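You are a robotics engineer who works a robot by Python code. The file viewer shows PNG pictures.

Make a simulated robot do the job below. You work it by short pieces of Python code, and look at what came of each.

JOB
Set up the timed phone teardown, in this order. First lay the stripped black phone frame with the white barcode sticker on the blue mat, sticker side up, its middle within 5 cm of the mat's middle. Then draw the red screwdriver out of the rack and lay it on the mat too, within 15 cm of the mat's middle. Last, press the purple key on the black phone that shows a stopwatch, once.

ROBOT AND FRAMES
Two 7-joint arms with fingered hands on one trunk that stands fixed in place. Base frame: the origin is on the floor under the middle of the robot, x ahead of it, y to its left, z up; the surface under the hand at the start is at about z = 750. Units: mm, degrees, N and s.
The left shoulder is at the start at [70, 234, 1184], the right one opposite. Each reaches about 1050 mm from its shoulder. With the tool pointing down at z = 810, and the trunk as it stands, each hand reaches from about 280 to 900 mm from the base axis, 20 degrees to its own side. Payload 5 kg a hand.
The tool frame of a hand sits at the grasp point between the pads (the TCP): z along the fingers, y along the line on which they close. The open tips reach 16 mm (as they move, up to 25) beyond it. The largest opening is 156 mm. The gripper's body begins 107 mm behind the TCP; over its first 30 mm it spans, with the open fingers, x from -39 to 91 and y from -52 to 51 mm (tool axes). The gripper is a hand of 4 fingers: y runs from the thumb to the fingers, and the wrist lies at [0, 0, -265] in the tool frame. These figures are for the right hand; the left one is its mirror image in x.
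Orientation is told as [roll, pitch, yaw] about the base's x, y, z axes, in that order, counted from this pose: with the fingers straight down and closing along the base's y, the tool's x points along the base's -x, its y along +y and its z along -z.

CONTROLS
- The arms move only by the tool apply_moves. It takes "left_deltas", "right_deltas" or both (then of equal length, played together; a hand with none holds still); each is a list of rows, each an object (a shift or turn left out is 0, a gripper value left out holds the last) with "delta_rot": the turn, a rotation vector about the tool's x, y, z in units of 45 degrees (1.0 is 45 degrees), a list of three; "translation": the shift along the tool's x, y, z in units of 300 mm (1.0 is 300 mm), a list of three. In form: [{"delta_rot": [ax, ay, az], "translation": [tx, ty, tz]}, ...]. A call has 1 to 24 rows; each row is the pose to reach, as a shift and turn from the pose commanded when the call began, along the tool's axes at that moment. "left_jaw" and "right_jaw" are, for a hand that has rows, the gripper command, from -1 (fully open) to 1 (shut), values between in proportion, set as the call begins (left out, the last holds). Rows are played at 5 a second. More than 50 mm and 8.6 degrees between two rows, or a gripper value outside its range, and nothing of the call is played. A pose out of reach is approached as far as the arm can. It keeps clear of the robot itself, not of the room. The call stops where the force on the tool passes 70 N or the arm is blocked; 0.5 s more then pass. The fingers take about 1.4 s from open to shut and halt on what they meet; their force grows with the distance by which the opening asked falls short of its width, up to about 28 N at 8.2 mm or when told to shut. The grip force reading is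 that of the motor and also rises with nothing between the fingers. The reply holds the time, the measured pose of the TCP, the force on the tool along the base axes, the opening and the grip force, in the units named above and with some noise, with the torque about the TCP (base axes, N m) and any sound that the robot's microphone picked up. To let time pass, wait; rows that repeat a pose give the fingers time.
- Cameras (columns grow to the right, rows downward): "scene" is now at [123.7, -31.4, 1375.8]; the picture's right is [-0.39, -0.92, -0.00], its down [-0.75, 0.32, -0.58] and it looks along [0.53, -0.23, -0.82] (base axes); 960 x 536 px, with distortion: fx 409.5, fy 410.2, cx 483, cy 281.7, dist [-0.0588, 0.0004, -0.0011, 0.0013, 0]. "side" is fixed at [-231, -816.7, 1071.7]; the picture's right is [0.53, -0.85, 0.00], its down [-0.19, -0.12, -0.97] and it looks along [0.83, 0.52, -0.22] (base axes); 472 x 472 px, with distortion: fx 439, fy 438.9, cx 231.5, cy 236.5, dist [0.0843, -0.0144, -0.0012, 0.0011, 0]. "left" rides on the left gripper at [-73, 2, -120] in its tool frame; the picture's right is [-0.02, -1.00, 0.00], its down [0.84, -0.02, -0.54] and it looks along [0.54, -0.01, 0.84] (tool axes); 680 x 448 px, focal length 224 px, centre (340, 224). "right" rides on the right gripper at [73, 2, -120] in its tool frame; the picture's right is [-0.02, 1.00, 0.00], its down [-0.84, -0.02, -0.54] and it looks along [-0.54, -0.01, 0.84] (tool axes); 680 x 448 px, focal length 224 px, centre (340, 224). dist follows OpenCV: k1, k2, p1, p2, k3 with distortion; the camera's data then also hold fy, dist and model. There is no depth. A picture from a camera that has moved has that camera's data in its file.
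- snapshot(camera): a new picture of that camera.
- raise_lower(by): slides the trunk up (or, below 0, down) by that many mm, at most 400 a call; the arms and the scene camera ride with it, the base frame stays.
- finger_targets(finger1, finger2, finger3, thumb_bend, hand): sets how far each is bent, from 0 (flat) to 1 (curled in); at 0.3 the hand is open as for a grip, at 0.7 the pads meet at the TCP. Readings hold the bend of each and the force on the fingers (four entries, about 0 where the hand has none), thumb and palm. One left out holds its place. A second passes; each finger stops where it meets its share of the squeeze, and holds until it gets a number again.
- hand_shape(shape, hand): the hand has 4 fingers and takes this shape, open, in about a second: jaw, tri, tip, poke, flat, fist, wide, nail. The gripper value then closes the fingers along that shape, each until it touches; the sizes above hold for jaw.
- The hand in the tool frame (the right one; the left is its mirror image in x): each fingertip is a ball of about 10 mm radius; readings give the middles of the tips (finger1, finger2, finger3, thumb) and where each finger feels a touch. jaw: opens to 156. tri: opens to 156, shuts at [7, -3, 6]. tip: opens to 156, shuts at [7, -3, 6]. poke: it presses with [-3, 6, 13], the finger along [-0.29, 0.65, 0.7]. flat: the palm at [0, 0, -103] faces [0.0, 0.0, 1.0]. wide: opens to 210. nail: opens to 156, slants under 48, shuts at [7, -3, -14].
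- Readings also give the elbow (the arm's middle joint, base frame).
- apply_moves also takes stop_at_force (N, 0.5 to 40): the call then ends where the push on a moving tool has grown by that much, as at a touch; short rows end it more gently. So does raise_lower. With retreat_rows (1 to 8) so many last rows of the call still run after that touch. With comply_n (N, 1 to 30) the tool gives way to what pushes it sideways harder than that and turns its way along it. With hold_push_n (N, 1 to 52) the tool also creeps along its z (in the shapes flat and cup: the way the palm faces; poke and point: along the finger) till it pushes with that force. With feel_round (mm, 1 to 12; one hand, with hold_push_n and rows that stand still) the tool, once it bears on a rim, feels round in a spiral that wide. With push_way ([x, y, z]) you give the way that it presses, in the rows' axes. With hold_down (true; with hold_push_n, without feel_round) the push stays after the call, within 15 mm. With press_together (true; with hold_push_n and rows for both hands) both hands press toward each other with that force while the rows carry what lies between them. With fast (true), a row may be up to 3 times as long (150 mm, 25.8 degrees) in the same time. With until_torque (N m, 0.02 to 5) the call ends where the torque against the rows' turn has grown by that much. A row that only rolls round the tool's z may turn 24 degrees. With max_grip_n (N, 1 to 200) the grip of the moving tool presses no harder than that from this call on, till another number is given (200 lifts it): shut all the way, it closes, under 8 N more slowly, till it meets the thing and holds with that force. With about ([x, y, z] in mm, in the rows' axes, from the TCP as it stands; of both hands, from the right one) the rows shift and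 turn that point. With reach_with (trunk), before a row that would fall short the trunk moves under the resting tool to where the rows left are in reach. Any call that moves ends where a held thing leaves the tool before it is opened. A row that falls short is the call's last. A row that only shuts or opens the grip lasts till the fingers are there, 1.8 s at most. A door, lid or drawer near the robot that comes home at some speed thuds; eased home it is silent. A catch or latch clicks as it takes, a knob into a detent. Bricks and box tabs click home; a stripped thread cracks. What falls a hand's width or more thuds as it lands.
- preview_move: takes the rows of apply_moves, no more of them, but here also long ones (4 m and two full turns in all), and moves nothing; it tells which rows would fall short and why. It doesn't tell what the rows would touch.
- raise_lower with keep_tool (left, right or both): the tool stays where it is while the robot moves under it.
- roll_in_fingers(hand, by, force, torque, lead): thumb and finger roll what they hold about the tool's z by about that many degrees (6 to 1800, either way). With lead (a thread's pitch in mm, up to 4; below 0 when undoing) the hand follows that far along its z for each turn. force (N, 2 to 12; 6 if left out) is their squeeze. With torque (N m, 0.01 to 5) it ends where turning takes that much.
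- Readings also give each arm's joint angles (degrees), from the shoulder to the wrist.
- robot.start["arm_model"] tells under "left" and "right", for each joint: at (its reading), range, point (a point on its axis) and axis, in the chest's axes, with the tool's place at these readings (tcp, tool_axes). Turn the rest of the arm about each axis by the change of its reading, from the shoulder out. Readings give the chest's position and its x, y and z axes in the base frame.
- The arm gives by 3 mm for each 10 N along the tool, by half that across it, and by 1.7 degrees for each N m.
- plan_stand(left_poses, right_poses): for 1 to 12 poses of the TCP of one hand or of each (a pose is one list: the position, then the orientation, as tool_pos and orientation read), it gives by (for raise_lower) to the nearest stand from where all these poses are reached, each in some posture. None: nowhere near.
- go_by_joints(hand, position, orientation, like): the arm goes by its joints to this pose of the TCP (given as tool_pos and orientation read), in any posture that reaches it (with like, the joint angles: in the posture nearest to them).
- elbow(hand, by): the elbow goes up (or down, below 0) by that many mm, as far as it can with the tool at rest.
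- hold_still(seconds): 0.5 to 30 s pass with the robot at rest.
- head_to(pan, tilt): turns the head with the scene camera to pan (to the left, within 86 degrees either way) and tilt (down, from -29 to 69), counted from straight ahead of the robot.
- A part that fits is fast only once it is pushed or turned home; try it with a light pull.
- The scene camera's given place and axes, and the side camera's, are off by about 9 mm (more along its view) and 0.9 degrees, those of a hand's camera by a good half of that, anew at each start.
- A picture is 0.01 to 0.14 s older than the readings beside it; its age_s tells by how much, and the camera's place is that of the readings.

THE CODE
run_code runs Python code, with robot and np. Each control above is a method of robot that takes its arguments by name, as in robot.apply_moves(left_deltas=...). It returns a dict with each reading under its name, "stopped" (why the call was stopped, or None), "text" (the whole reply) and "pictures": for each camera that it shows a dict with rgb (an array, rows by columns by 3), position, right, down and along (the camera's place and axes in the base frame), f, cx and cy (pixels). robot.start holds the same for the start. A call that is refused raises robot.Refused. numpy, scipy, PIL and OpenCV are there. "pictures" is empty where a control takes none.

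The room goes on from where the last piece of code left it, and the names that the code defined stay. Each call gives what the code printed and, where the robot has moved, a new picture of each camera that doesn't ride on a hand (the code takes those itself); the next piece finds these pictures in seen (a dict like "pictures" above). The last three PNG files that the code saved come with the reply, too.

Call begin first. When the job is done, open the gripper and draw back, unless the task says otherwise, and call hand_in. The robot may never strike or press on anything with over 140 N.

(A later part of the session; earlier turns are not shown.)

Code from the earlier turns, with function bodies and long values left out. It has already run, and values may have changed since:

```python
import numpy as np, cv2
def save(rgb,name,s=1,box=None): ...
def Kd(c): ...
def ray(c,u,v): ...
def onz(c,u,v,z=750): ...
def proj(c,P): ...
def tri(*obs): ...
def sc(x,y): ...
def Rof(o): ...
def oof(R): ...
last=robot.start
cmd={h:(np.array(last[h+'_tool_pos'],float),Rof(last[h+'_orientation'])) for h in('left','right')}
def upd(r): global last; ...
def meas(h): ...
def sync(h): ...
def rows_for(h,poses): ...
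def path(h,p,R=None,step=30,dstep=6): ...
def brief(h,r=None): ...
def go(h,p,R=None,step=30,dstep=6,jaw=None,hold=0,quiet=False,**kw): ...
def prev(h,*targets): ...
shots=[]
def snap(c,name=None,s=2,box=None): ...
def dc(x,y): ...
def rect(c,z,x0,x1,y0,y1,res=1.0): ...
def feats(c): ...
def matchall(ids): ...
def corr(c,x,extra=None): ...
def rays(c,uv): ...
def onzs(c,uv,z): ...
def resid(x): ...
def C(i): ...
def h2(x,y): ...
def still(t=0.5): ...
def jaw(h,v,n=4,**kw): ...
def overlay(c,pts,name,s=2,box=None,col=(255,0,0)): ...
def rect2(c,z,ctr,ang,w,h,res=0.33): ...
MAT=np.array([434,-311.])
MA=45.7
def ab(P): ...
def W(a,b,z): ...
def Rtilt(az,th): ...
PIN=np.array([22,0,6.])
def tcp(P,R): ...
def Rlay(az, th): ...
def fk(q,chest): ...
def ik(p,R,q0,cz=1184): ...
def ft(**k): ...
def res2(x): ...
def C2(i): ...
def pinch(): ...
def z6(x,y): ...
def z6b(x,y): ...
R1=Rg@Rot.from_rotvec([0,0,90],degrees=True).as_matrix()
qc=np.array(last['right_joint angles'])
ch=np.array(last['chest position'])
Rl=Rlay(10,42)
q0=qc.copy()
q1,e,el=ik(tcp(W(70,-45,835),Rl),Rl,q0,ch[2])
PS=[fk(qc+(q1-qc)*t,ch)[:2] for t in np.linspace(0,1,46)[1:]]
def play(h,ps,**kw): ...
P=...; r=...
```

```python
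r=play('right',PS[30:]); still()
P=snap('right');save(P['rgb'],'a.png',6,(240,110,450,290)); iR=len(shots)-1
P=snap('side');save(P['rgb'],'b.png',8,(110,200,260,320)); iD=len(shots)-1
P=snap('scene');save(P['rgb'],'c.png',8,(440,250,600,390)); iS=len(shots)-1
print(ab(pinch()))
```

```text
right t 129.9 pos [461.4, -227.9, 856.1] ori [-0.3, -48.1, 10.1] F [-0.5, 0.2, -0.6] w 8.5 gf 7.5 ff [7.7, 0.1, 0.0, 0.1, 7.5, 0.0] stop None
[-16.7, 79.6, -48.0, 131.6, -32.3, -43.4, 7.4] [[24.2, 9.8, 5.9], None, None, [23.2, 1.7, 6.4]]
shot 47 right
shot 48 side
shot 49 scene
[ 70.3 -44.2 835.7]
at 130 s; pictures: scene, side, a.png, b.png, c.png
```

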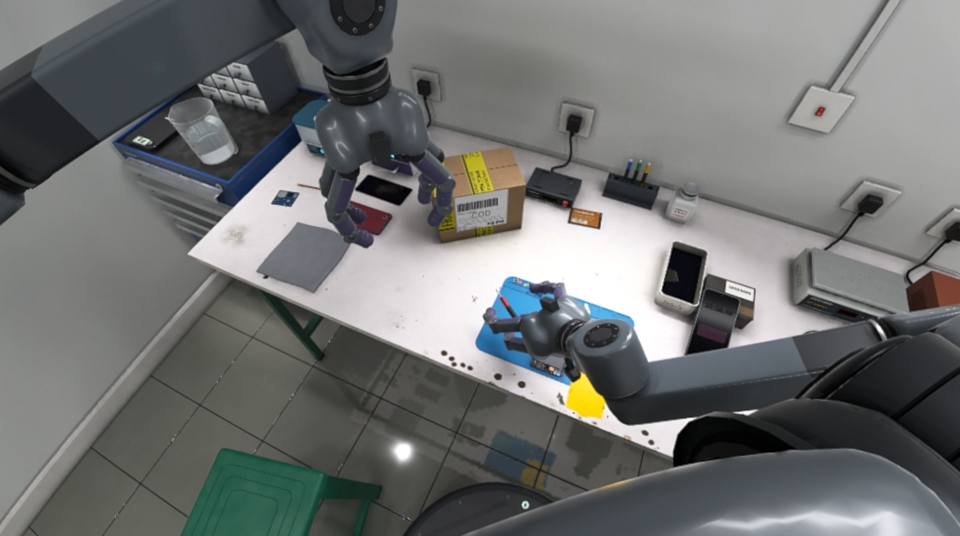

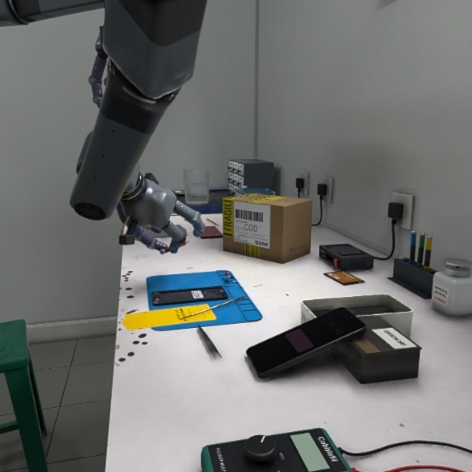

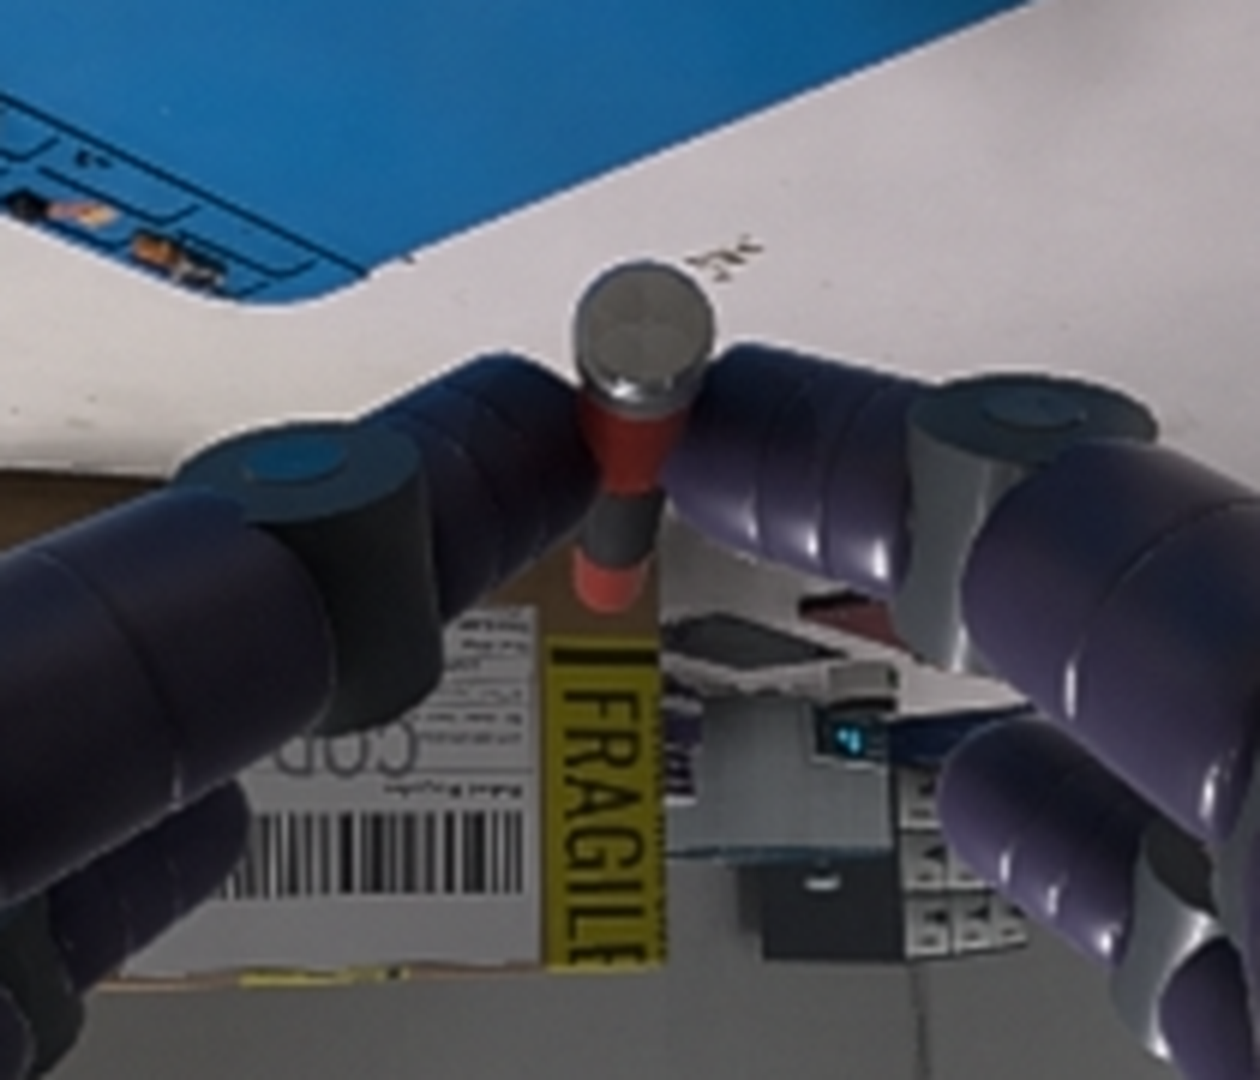

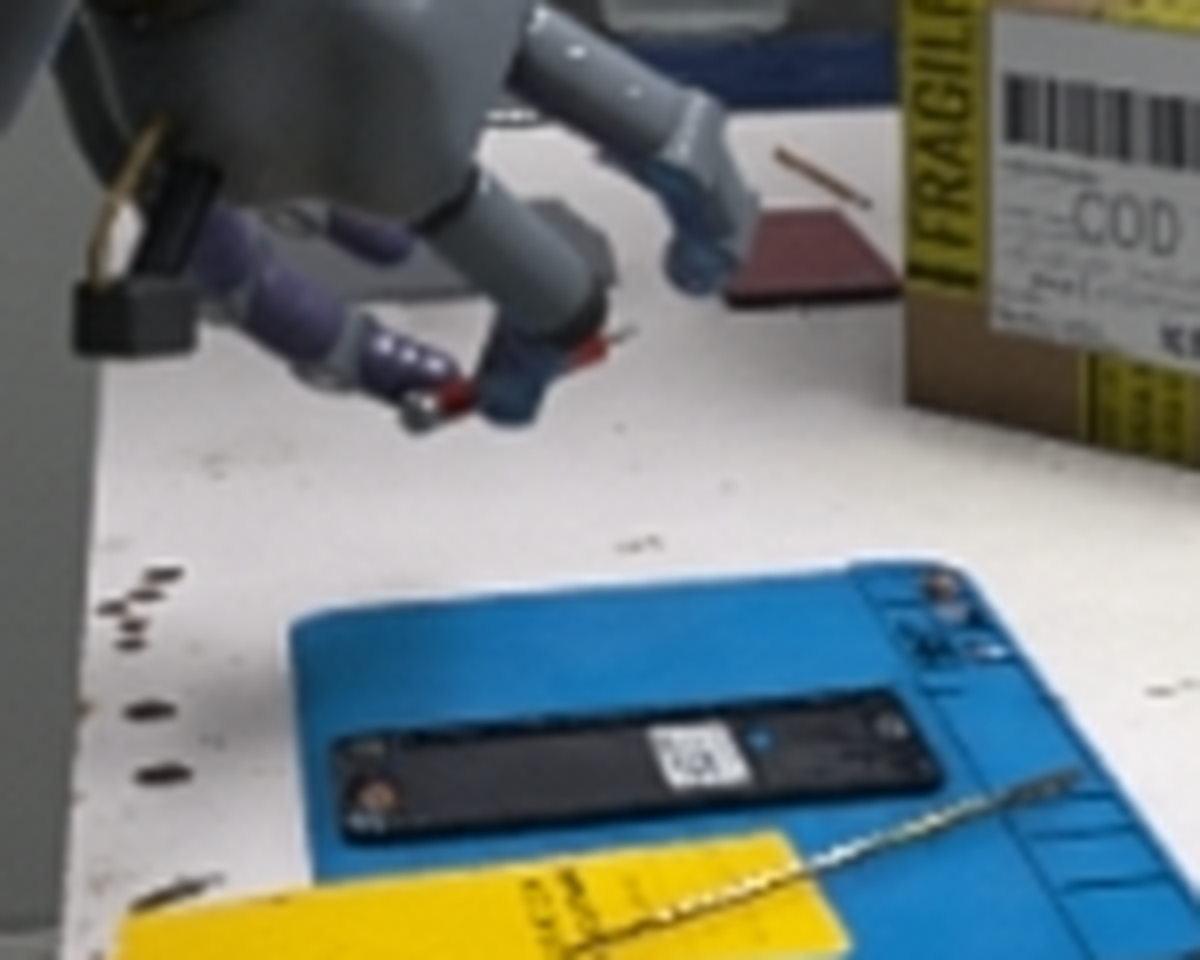

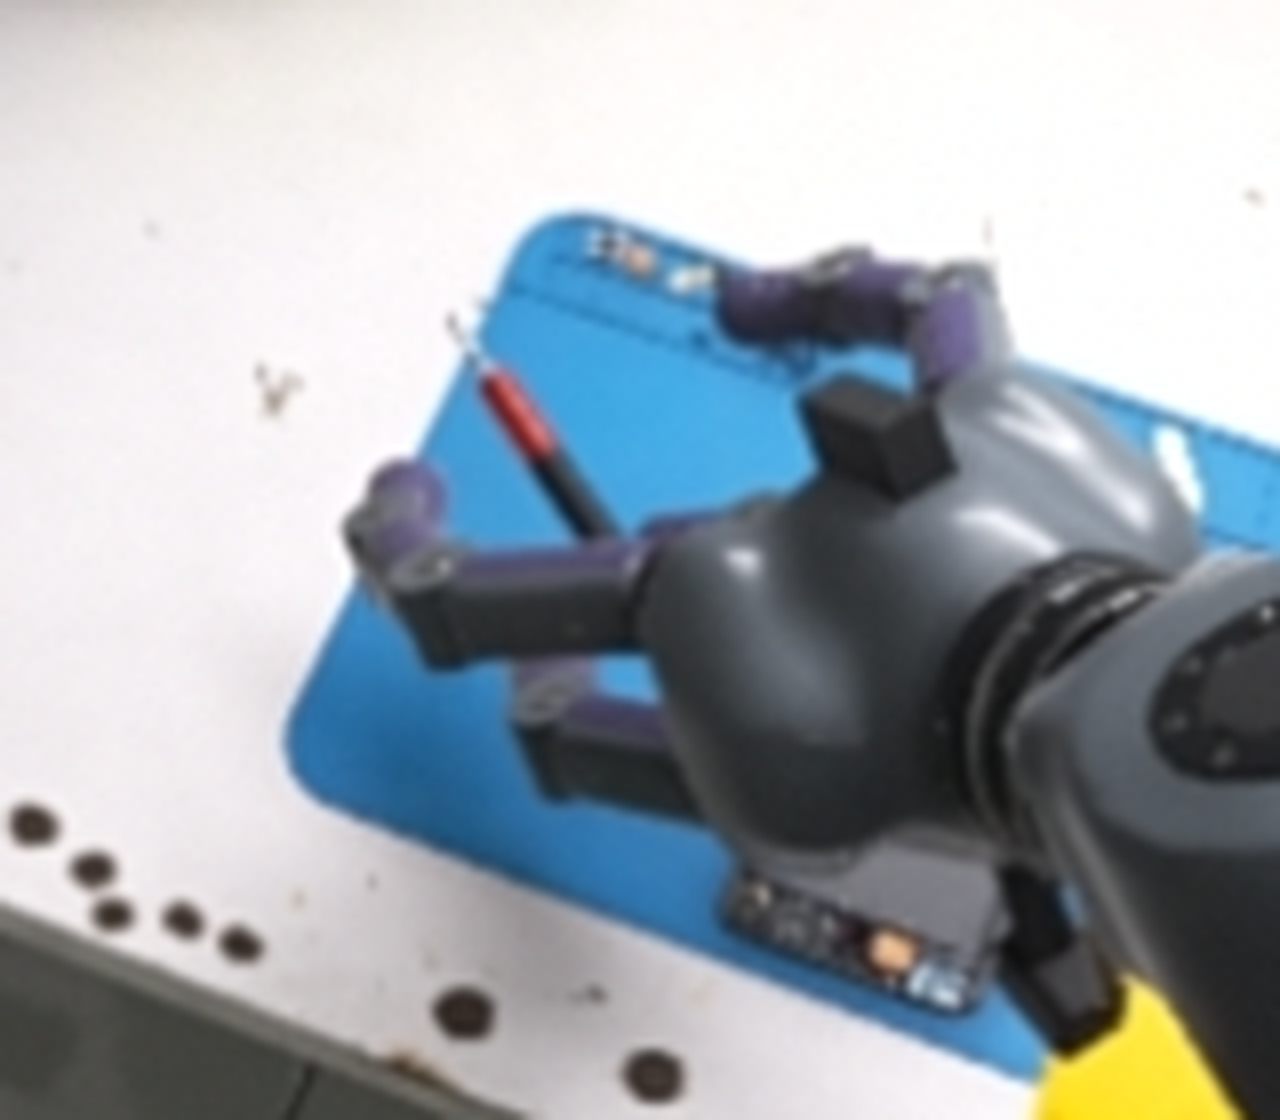

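```python
def zz(o,s,x,y): return (o[0]+(x+.5)/s-.5,o[1]+(y+.5)/s-.5)
cR,cD,cS=C2(iR),C2(iD),C2(iS)
cap,e=tri((cR,*z6b(644,327)),(cD,*zz((110,200),8,412,414)));print('cap',ab(cap),e)
end,e=tri((cR,*z6b(608,578)),(cS,*zz((440,250),8,490,372)),(cD,*zz((110,200),8,603,345)));print('end',ab(end),e)
tip,e=tri((cS,*zz((440,250),8,450,318)),(cD,*zz((110,200),8,634,331)));print('tip',ab(tip),e)
d=end-cap;print(np.linalg.norm(d),np.degrees(np.arcsin(d[2]/np.linalg.norm(d))),np.degrees(np.arctan2(d[1],d[0])))
p,R=meas('right');print('cam',ab(cR['position']),'pinch',ab(pinch()))
```

```text
cap [ 51.9 -65.3 837.3] [1.2, 1.2]
end [125.   -6.9 833.8] [0.9, 0.4, 1.2]
tip [139.8   4.1 834.2] [0.6, 0.6]
93.64130564547224 -2.130705491345571 7.04120701015413
cam [ -27.4 -120.5  878.5] pinch [ 70.3 -44.2 835.7]
at 130 s; pictures: none, as the robot has not moved
```

```python
Rl=Rlay(0,42.5)
Pl=W(66,-42,0)
def at(z): return tcp([Pl[0],Pl[1],z],Rl)
r=play('right',path('right',at(790),Rl,step=6,dstep=2))
if r and not r['stopped']:
    go('right',at(774),step=4,stop_at_force=2.5)
    if not last['stopped']: go('right',at(757),step=1,stop_at_force=2)
    still();brief('right');print(ab(pinch()),last.get('right_touch'),last['right_joint angles'])
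P=snap('right');save(P['rgb'],'a.png',6,(240,110,450,290))
P=snap('side');save(P['rgb'],'b.png',8,(110,220,260,340))
P=snap('scene');save(P['rgb'],'c.png',8,(440,250,600,390))
```

```text
right t 132.2 pos [461.1, -235.1, 811.3] ori [-0.2, -47.6, 0.4] F [-0.1, -0.9, -1.1] w 8.5 gf 7.7 ff [7.5, 0.0, 0.0, 0.1, 7.4, 0.1] stop None
[-16.2, 68.0, -50.1, 125.5, -33.2, -51.0, 6.7] [[25.1, 9.4, 6.5], None, None, [22.0, 1.1, 6.3]]
right t 133.4 pos [461.4, -234.7, 794.0] ori [-0.1, -47.6, 0.4] F [-0.1, -0.4, -0.4] w 8.5 gf 7.3 ff [7.6, 0.1, 0.0, 0.0, 7.6, 0.0] stop None
right t 136.6 pos [460.8, -233.2, 783.2] ori [-0.1, -47.6, 0.4] F [0.3, 1.2, 0.6] w 8.5 gf 8.2 ff [9.0, 0.1, 0.0, 0.0, 8.2, 0.0] stop stopped in row 14 (right hand): the force on the tool changed by as much as was asked; the commanded pose now lies on the row's line, as far along as the tool got
right t 137.2 pos [460.8, -233.2, 783.2] ori [-0.1, -47.6, 0.4] F [-0.3, -1.3, 0.9] w 8.5 gf 8.7 ff [9.0, 0.0, 0.0, 0.1, 8.2, 0.0] stop None
[ 67.1 -42.5 762.9] [[24.2, 11.2, 7.1], None, None, [22.8, -0.6, 6.1]] [-16.1, 64.7, -51.0, 120.9, -35.9, -49.1, 7.6]
shot 50 right
shot 51 side
shot 52 scene
at 137 s; pictures: scene, side, a.png, b.png, c.png
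```

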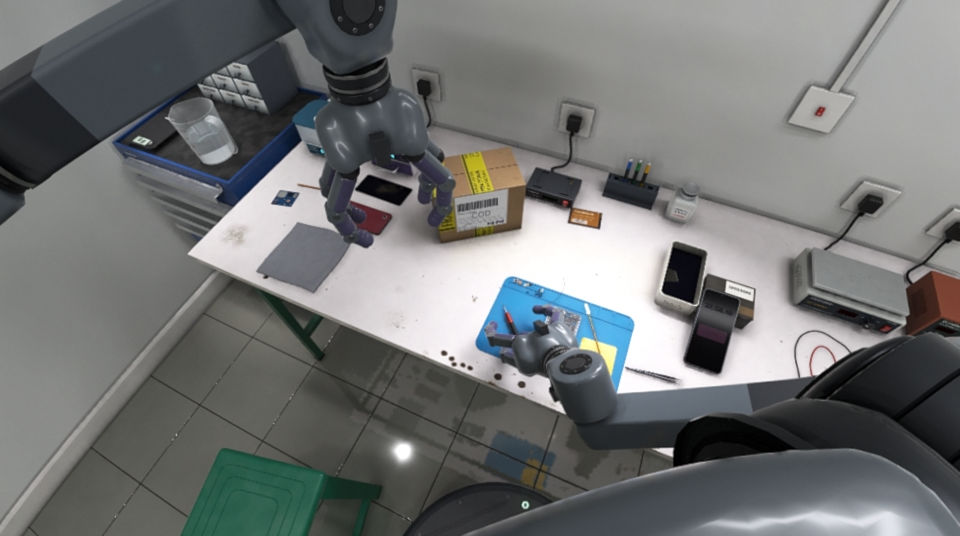

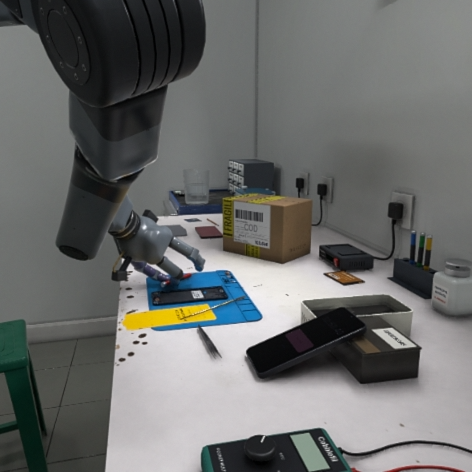

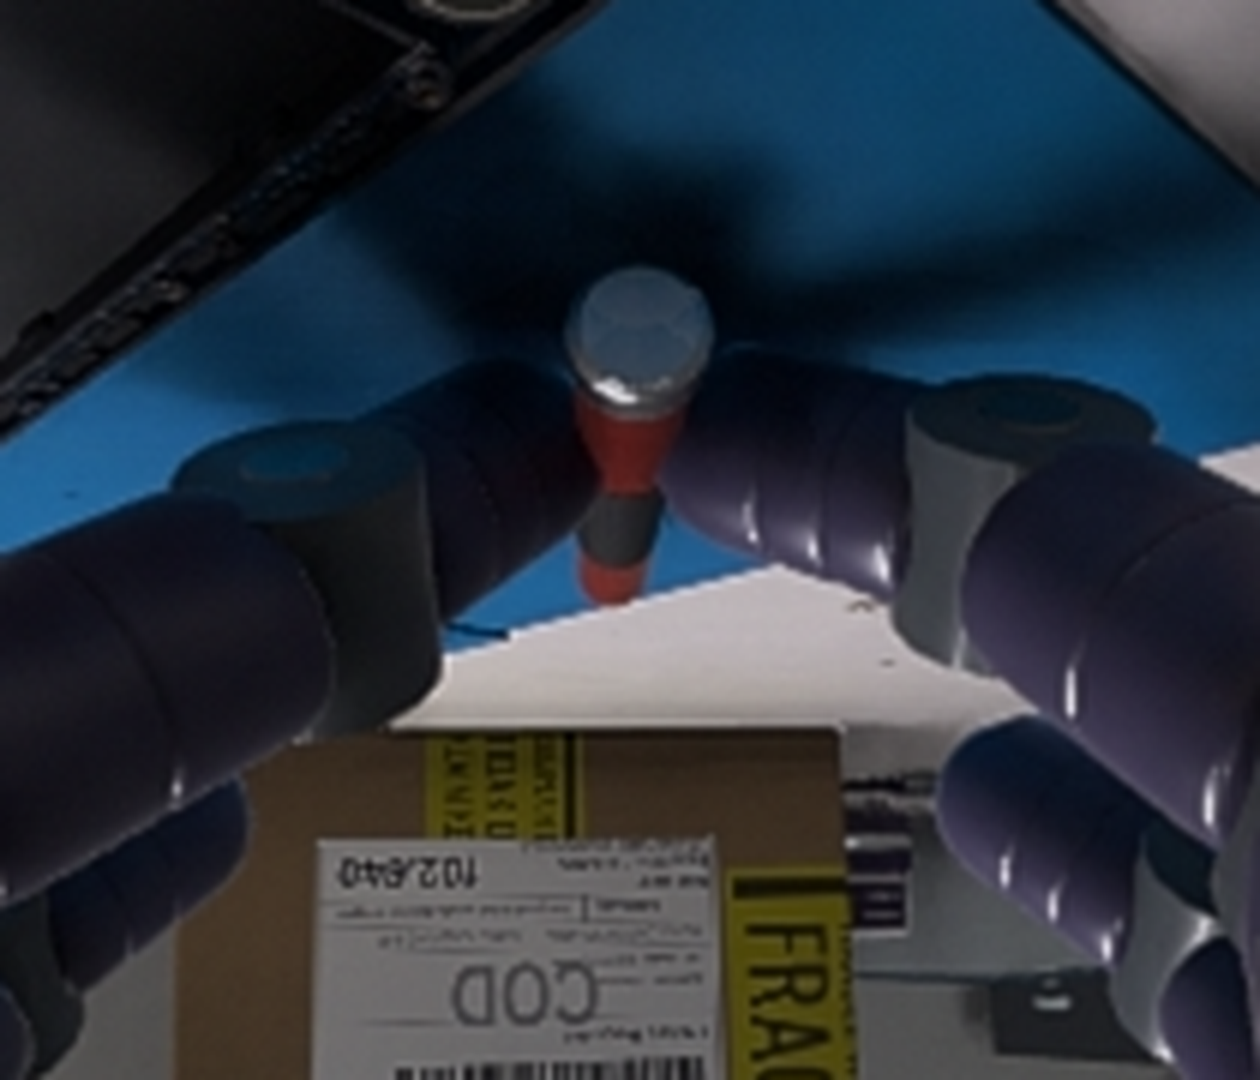

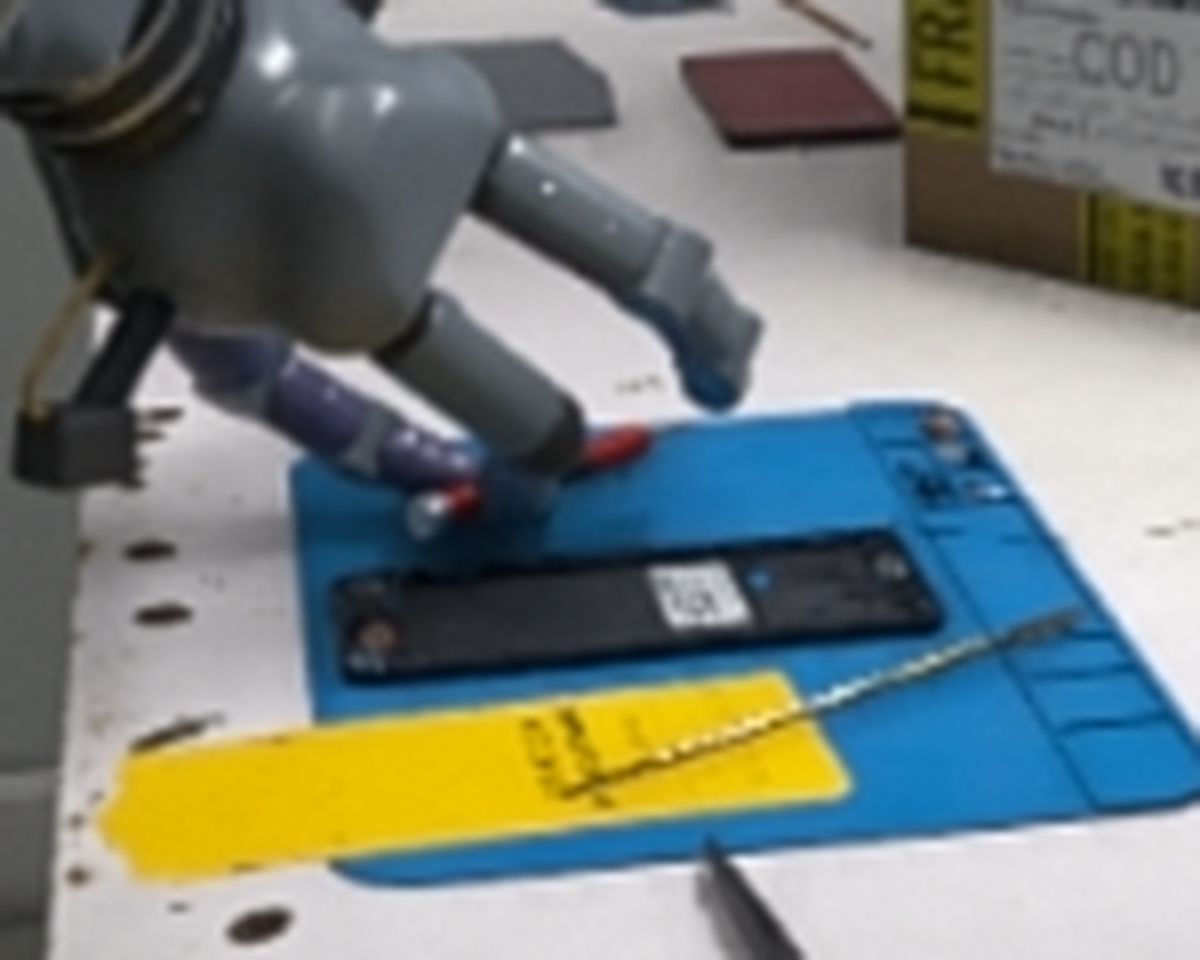

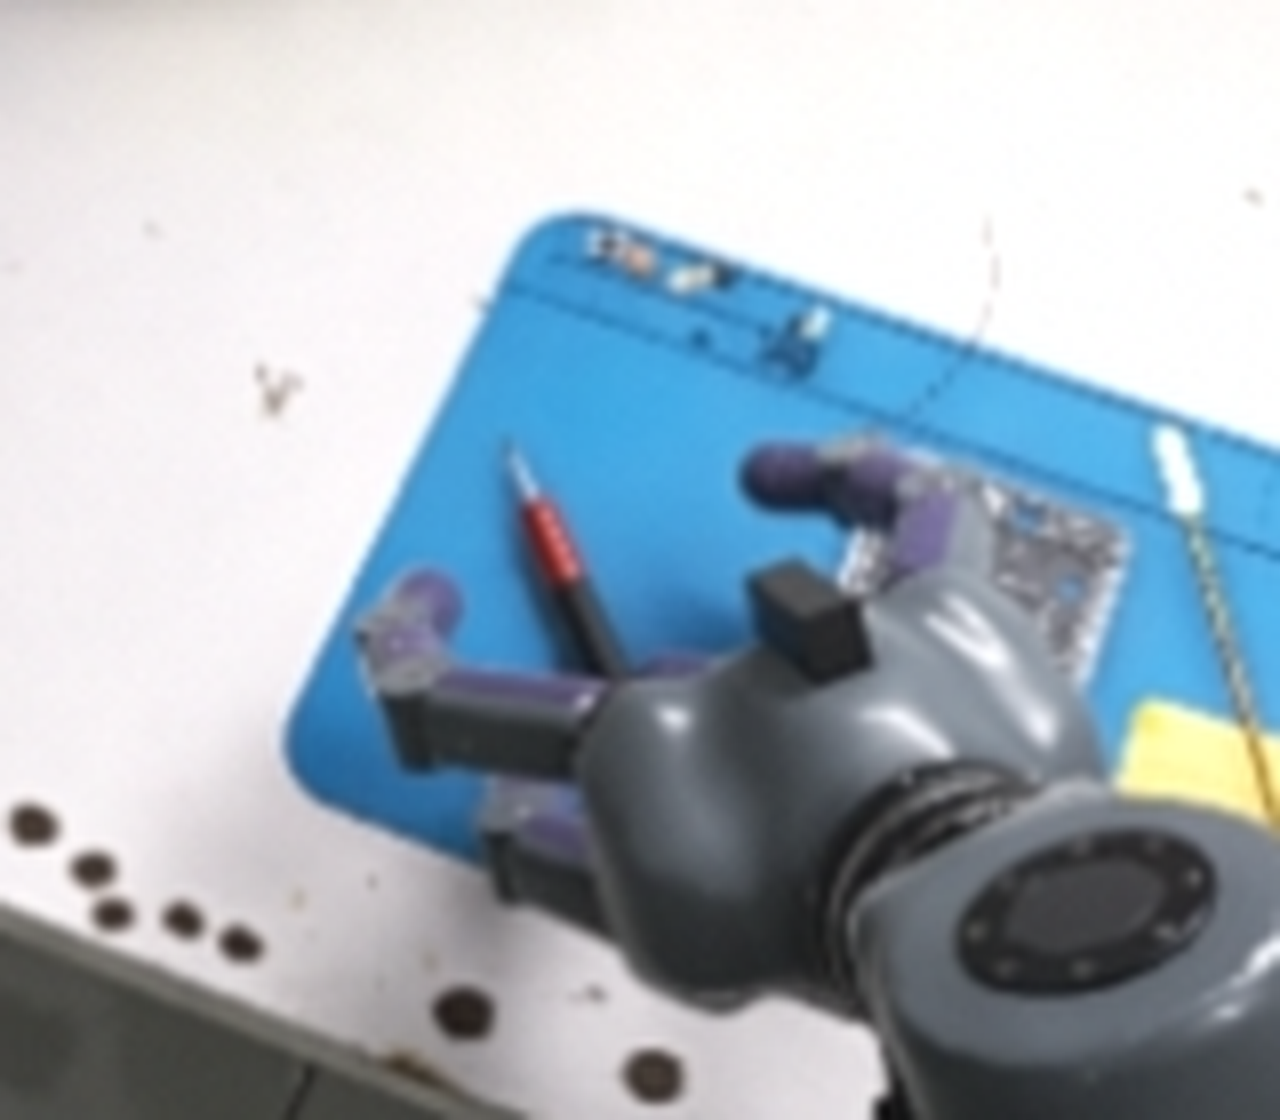

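```python
ft(finger1=0.652,thumb_bend=0.695); still(1.0)
P=snap('right');save(P['rgb'],'a.png',6,(240,90,450,270))
ft(finger1=0.635,thumb_bend=0.67); still(1.0)
P=snap('right');save(P['rgb'],'b.png',6,(240,90,450,270))
P=snap('scene');save(P['rgb'],'c.png',8,(440,250,600,390))
```

```text
[[21.4, 18.8, 4.8], [-22.0, 48.5, 6.4], [-21.5, -47.9, 5.7], [22.8, -3.9, 3.6]] [0.65, 0.5, 0.5, 0.72] 8.6 1.4 [0.6, 0.2, 0.1, 0.0, 2.1, 0.0] [[24.7, 10.6, 8.6], None, None, [27.7, -2.6, 12.6]] None
shot 53 right
[[21.6, 24.1, 7.1], [-22.0, 48.5, 6.4], [-21.5, -47.9, 5.7], [21.7, -13.9, 4.7]] [0.62, 0.5, 0.5, 0.66] 22.9 1.5 [3.5, 0.0, 0.0, 0.0, 0.0, 0.1] [[28.4, 23.1, 18.2], None, None, None] None
shot 54 right
shot 55 scene
at 142 s; pictures: scene, side, a.png, b.png, c.png
```

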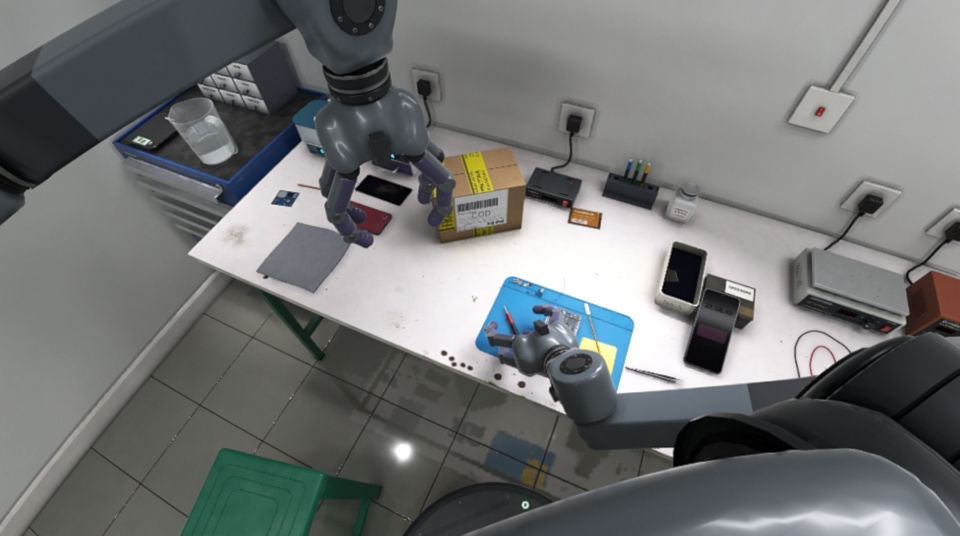

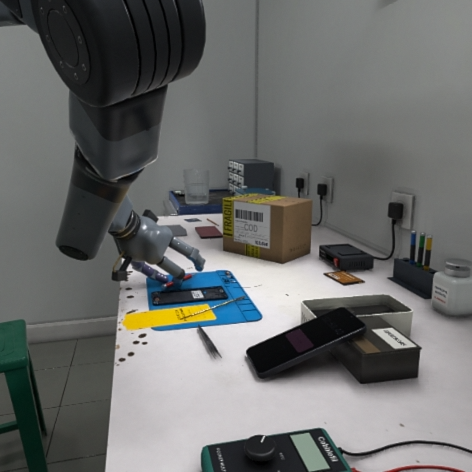

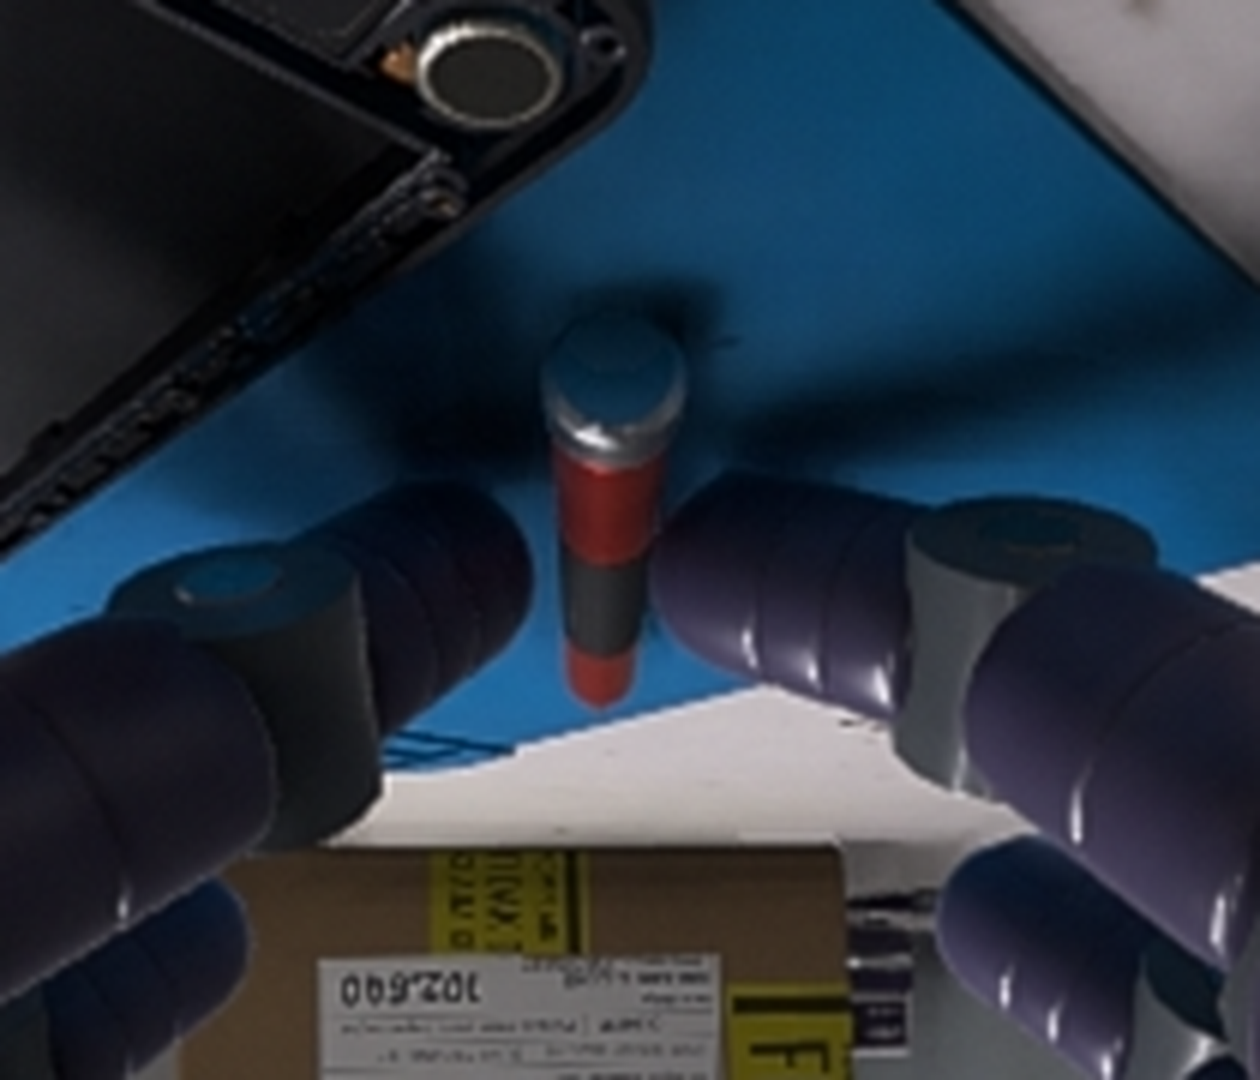

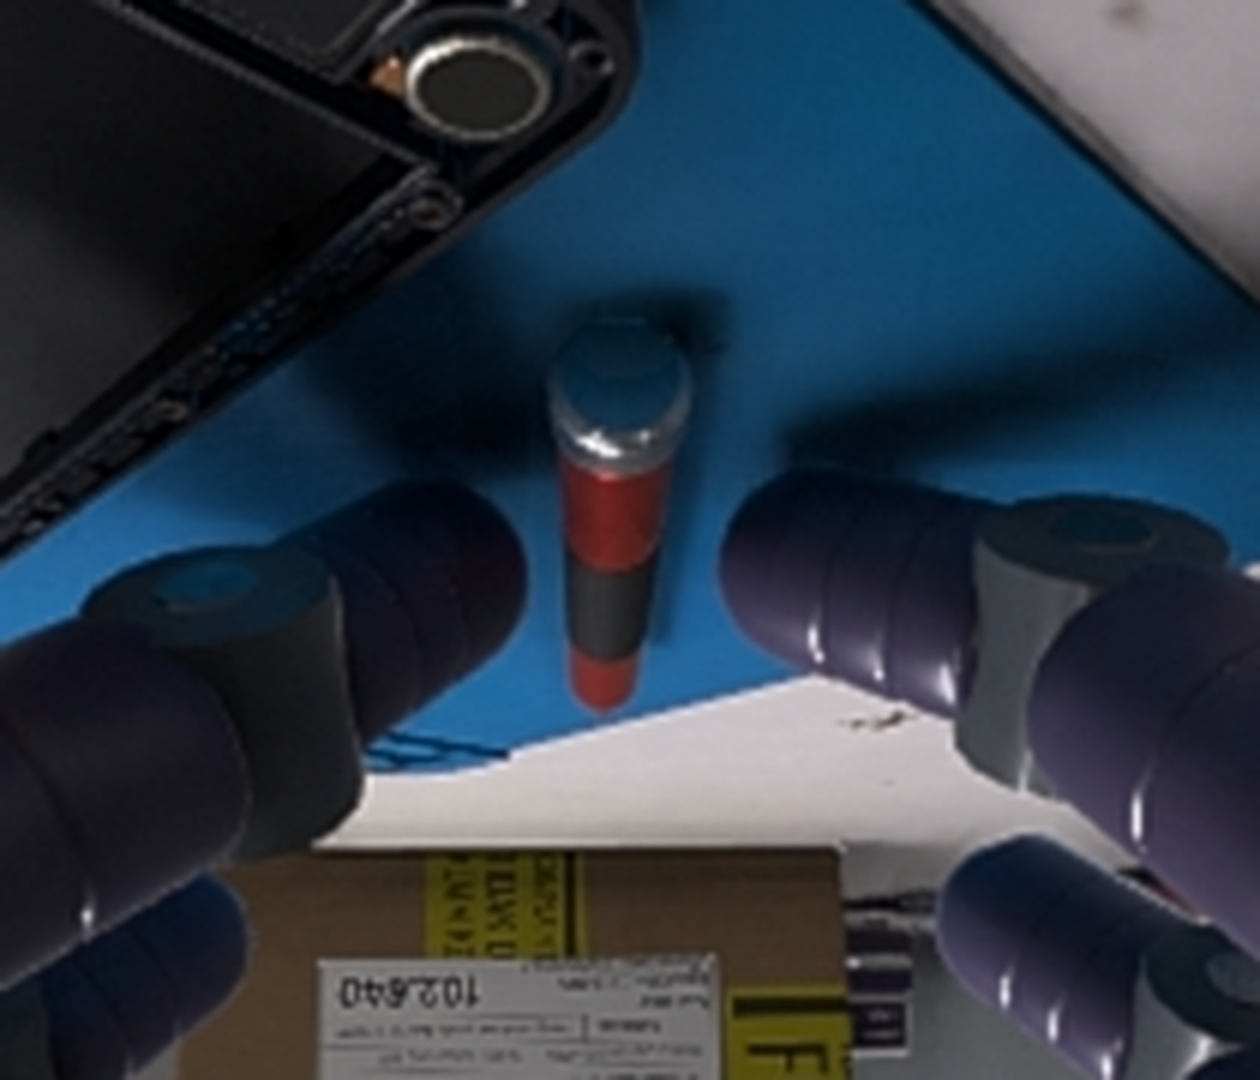

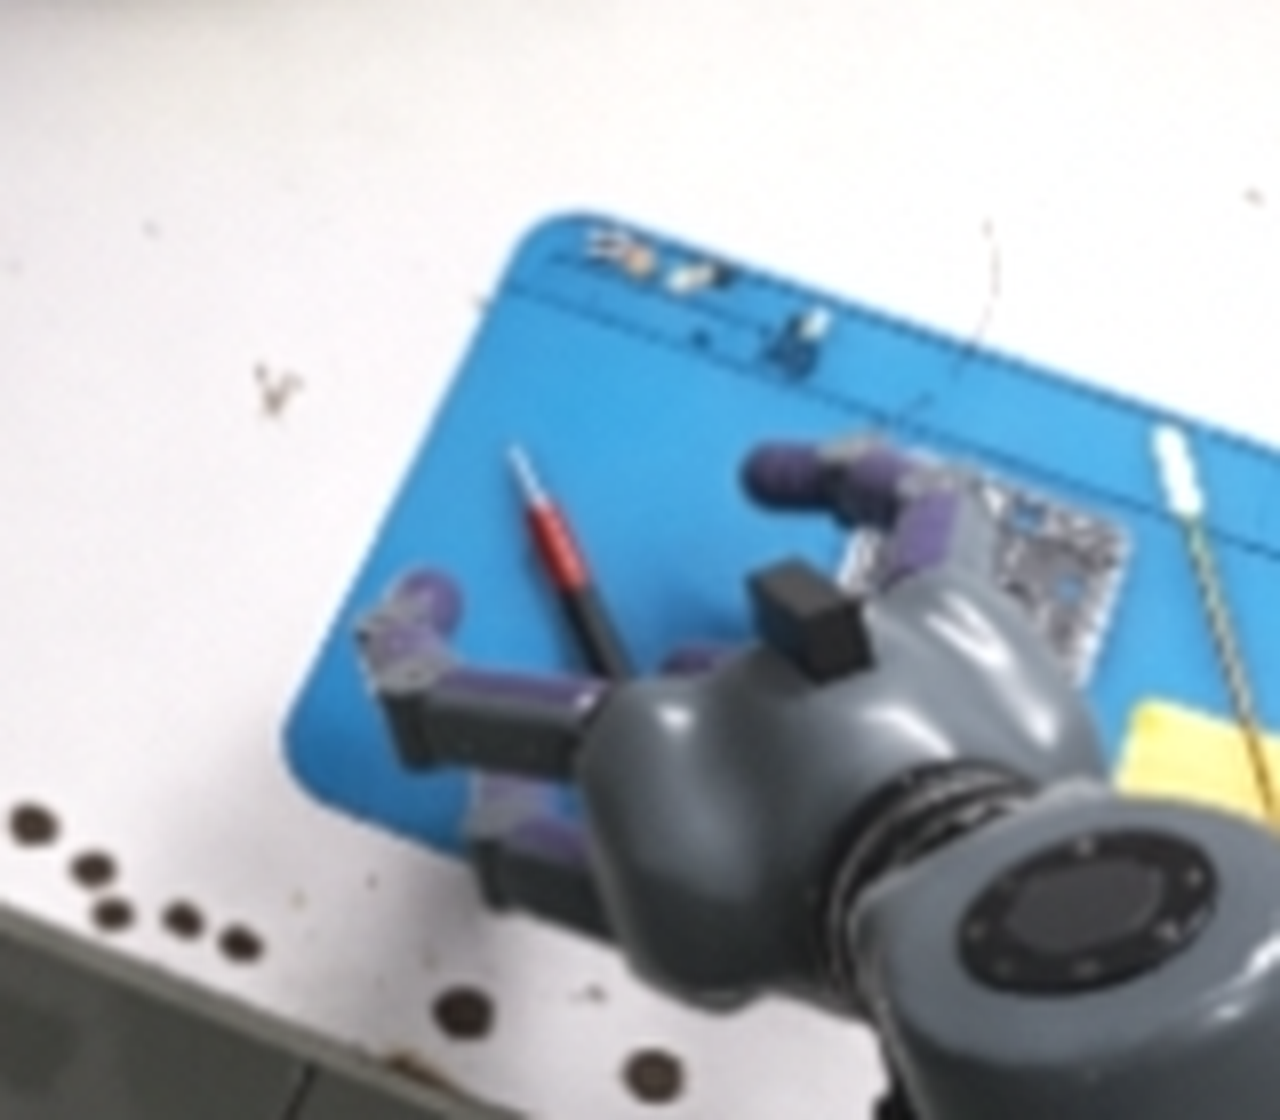

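```python
sync('right');p,R=cmd['right']
go('right',p+[0,0,20],step=4)
go('right',p+[0,0,70],step=12)
Rm=Rlay(15,50)
prev('right',(tcp(W(-40,60,920),Rm),Rm))
go('right',tcp(W(-40,60,920),Rm),Rm,step=20,dstep=3);print(last['right_joint angles'])
still(2)
P=snap('scene');save(rect2(C2(P),755,MAT,MA,400,300),'c.png')
P=snap('left');save(rect2(C(P),757,MAT,MA,400,300),'b.png')
```

```text
right t 143.6 pos [460.9, -232.8, 803.6] ori [-0.2, -47.7, 0.4] F [-0.2, 0.5, 0.2] w 23.7 gf 0.0 ff [0.0, 0.1, 0.1, 0.0, 0.1, 0.1] stop None
right t 145.0 pos [460.8, -234.2, 852.1] ori [-0.2, -47.5, 0.3] F [0.4, 0.5, -0.6] w 23.7 gf 0.0 ff [0.0, 0.1, 0.1, 0.0, 0.0, 0.0] stop None
every row is in reach
right fingertips at the last pose, as now bent (base frame): [[443.0, -359.0, 920.0], [470.0, -326.0, 948.0], [494.0, -419.0, 948.0], [453.0, -396.0, 920.0]]
right t 147.2 pos [461.0, -377.2, 937.1] ori [0.2, -40.1, 14.4] F [0.0, 0.9, -0.3] w 23.7 gf 0.0 ff [0.1, 0.0, 0.0, 0.1, 0.1, 0.0] stop None
[7.4, 118.3, -61.9, 130.9, -47.7, -11.5, 47.8]
shot 56 scene
shot 57 left
at 149 s; pictures: scene, side, c.png, b.png
```

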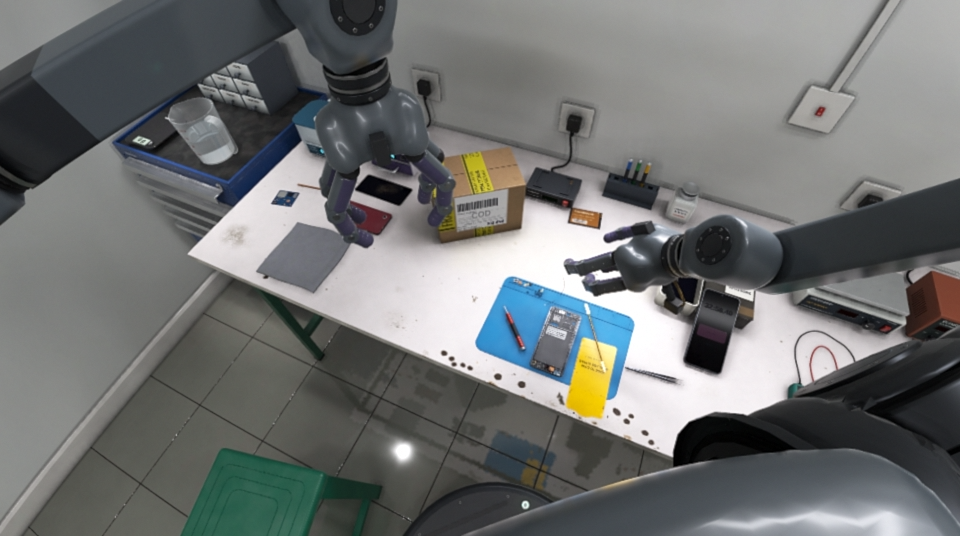

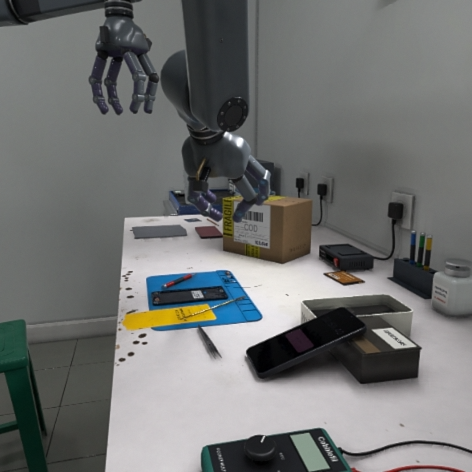

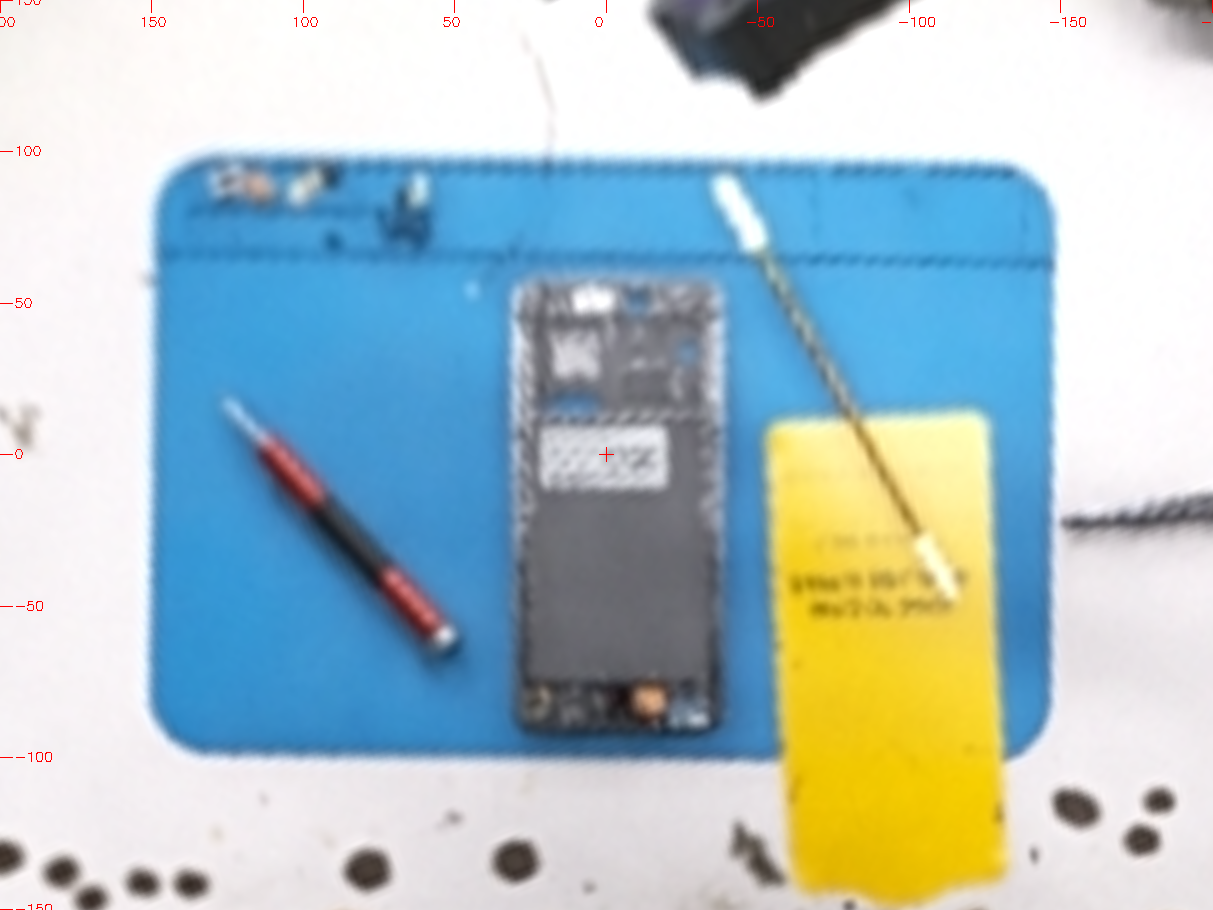

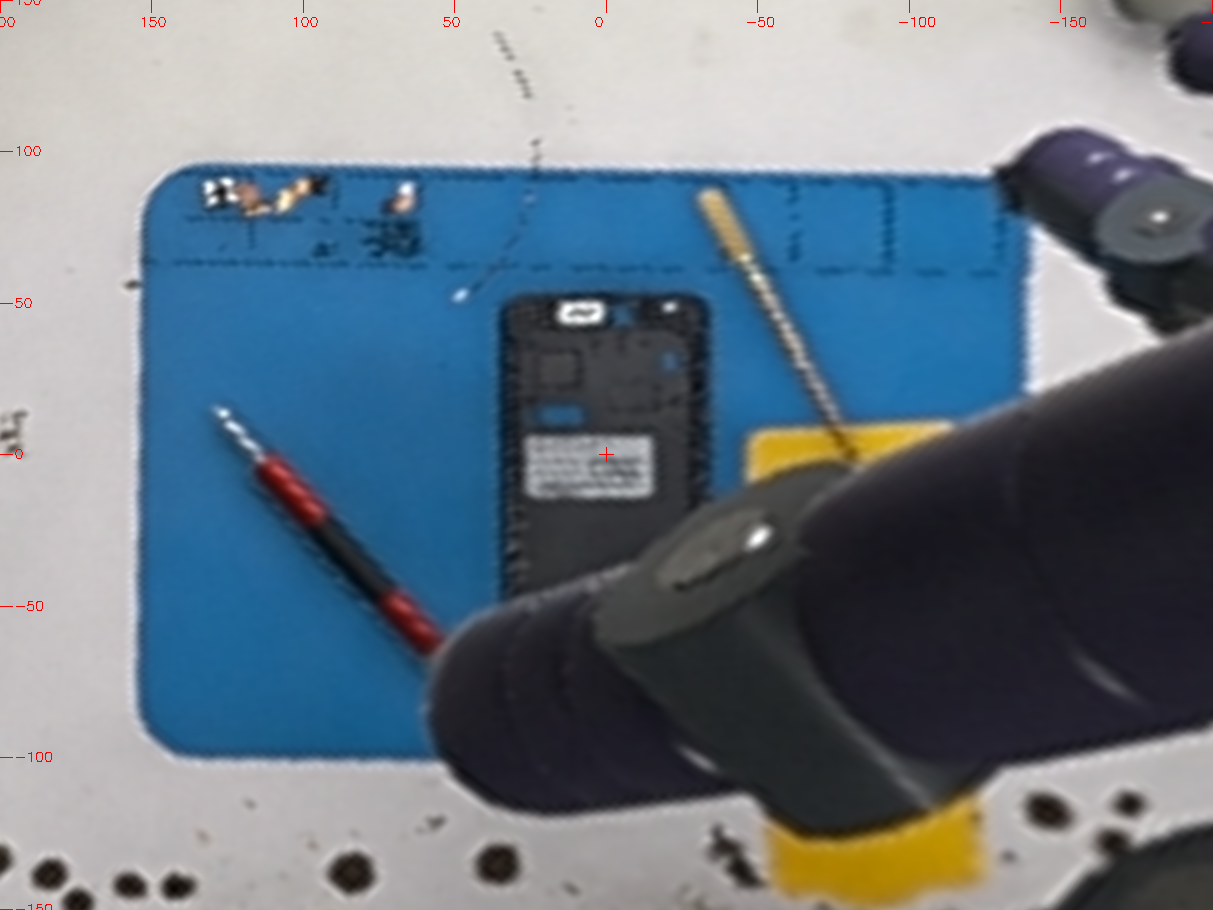

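```python
def jmove(p,R,q0=None,n=None):
    qc=np.array(last['right_joint angles']);ch=np.array(last['chest position'])
    q1,e,el=ik(np.array(p,float),R,qc if q0 is None else np.array(q0,float),ch[2]);print('to',q1,round(e,1),el)
    if e>2: return
    n=n or int(np.ceil(np.abs(q1-qc).max()/3.5))
    ps=[fk(qc+(q1-qc)*t,ch)[:2] for t in np.linspace(0,1,n+1)[1:]]
    ps[-1]=(np.array(p,float),R)
    print('min z',min(a[2] for a,b in ps))
    return ps
Rv=Rof([0,0,-44.3])
ps=jmove(W(-270,60,950),Rv,[-20,90,0,110,-70,50,110])
print([ab(p).round().tolist() for p,R in ps[::3]],len(ps))
if min(a[2] for a,b in ps)>900:
    for k in range(0,len(ps),14):
        r=play('right',ps[k:k+14])
        if not r or r['stopped']: break
    r=upd(robot.hand_shape(shape='jaw',hand='right'));still()
    P=snap('right','a.png');iA=len(shots)-1
```

```text
to [  9.6 135.9 -65.  121.7 -54.6  32.8 113.9] 0.0 [  44.8 -499.2 1559.7]
min z 921.1850042182252
[[-38.0, 66.0, 934.0], [-70.0, 66.0, 926.0], [-106.0, 67.0, 922.0], [-145.0, 66.0, 922.0], [-186.0, 65.0, 926.0], [-228.0, 63.0, 936.0], [-270.0, 60.0, 950.0]] 19
right t 152.4 pos [338.4, -498.1, 926.6] ori [8.1, -7.8, -27.6] F [0.5, 0.5, -0.1] w 23.7 gf 0.1 ff [0.0, 0.0, 0.1, 0.0, 0.1, 0.0] stop None
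[-3.2, 137.6, -62.1, 128.7, -21.8, 11.6, 69.3] None
right t 153.8 pos [287.2, -546.9, 949.5] ori [-0.1, 0.3, -44.9] F [-0.7, -0.1, -0.1] w 23.7 gf 0.0 ff [0.0, 0.0, 0.1, 0.0, 0.0, 0.1] stop None
[-9.1, 146.3, -62.1, 126.5, -19.8, 20.6, 86.5] None
shot 58 right
at 155 s; pictures: scene, side, a.png
```

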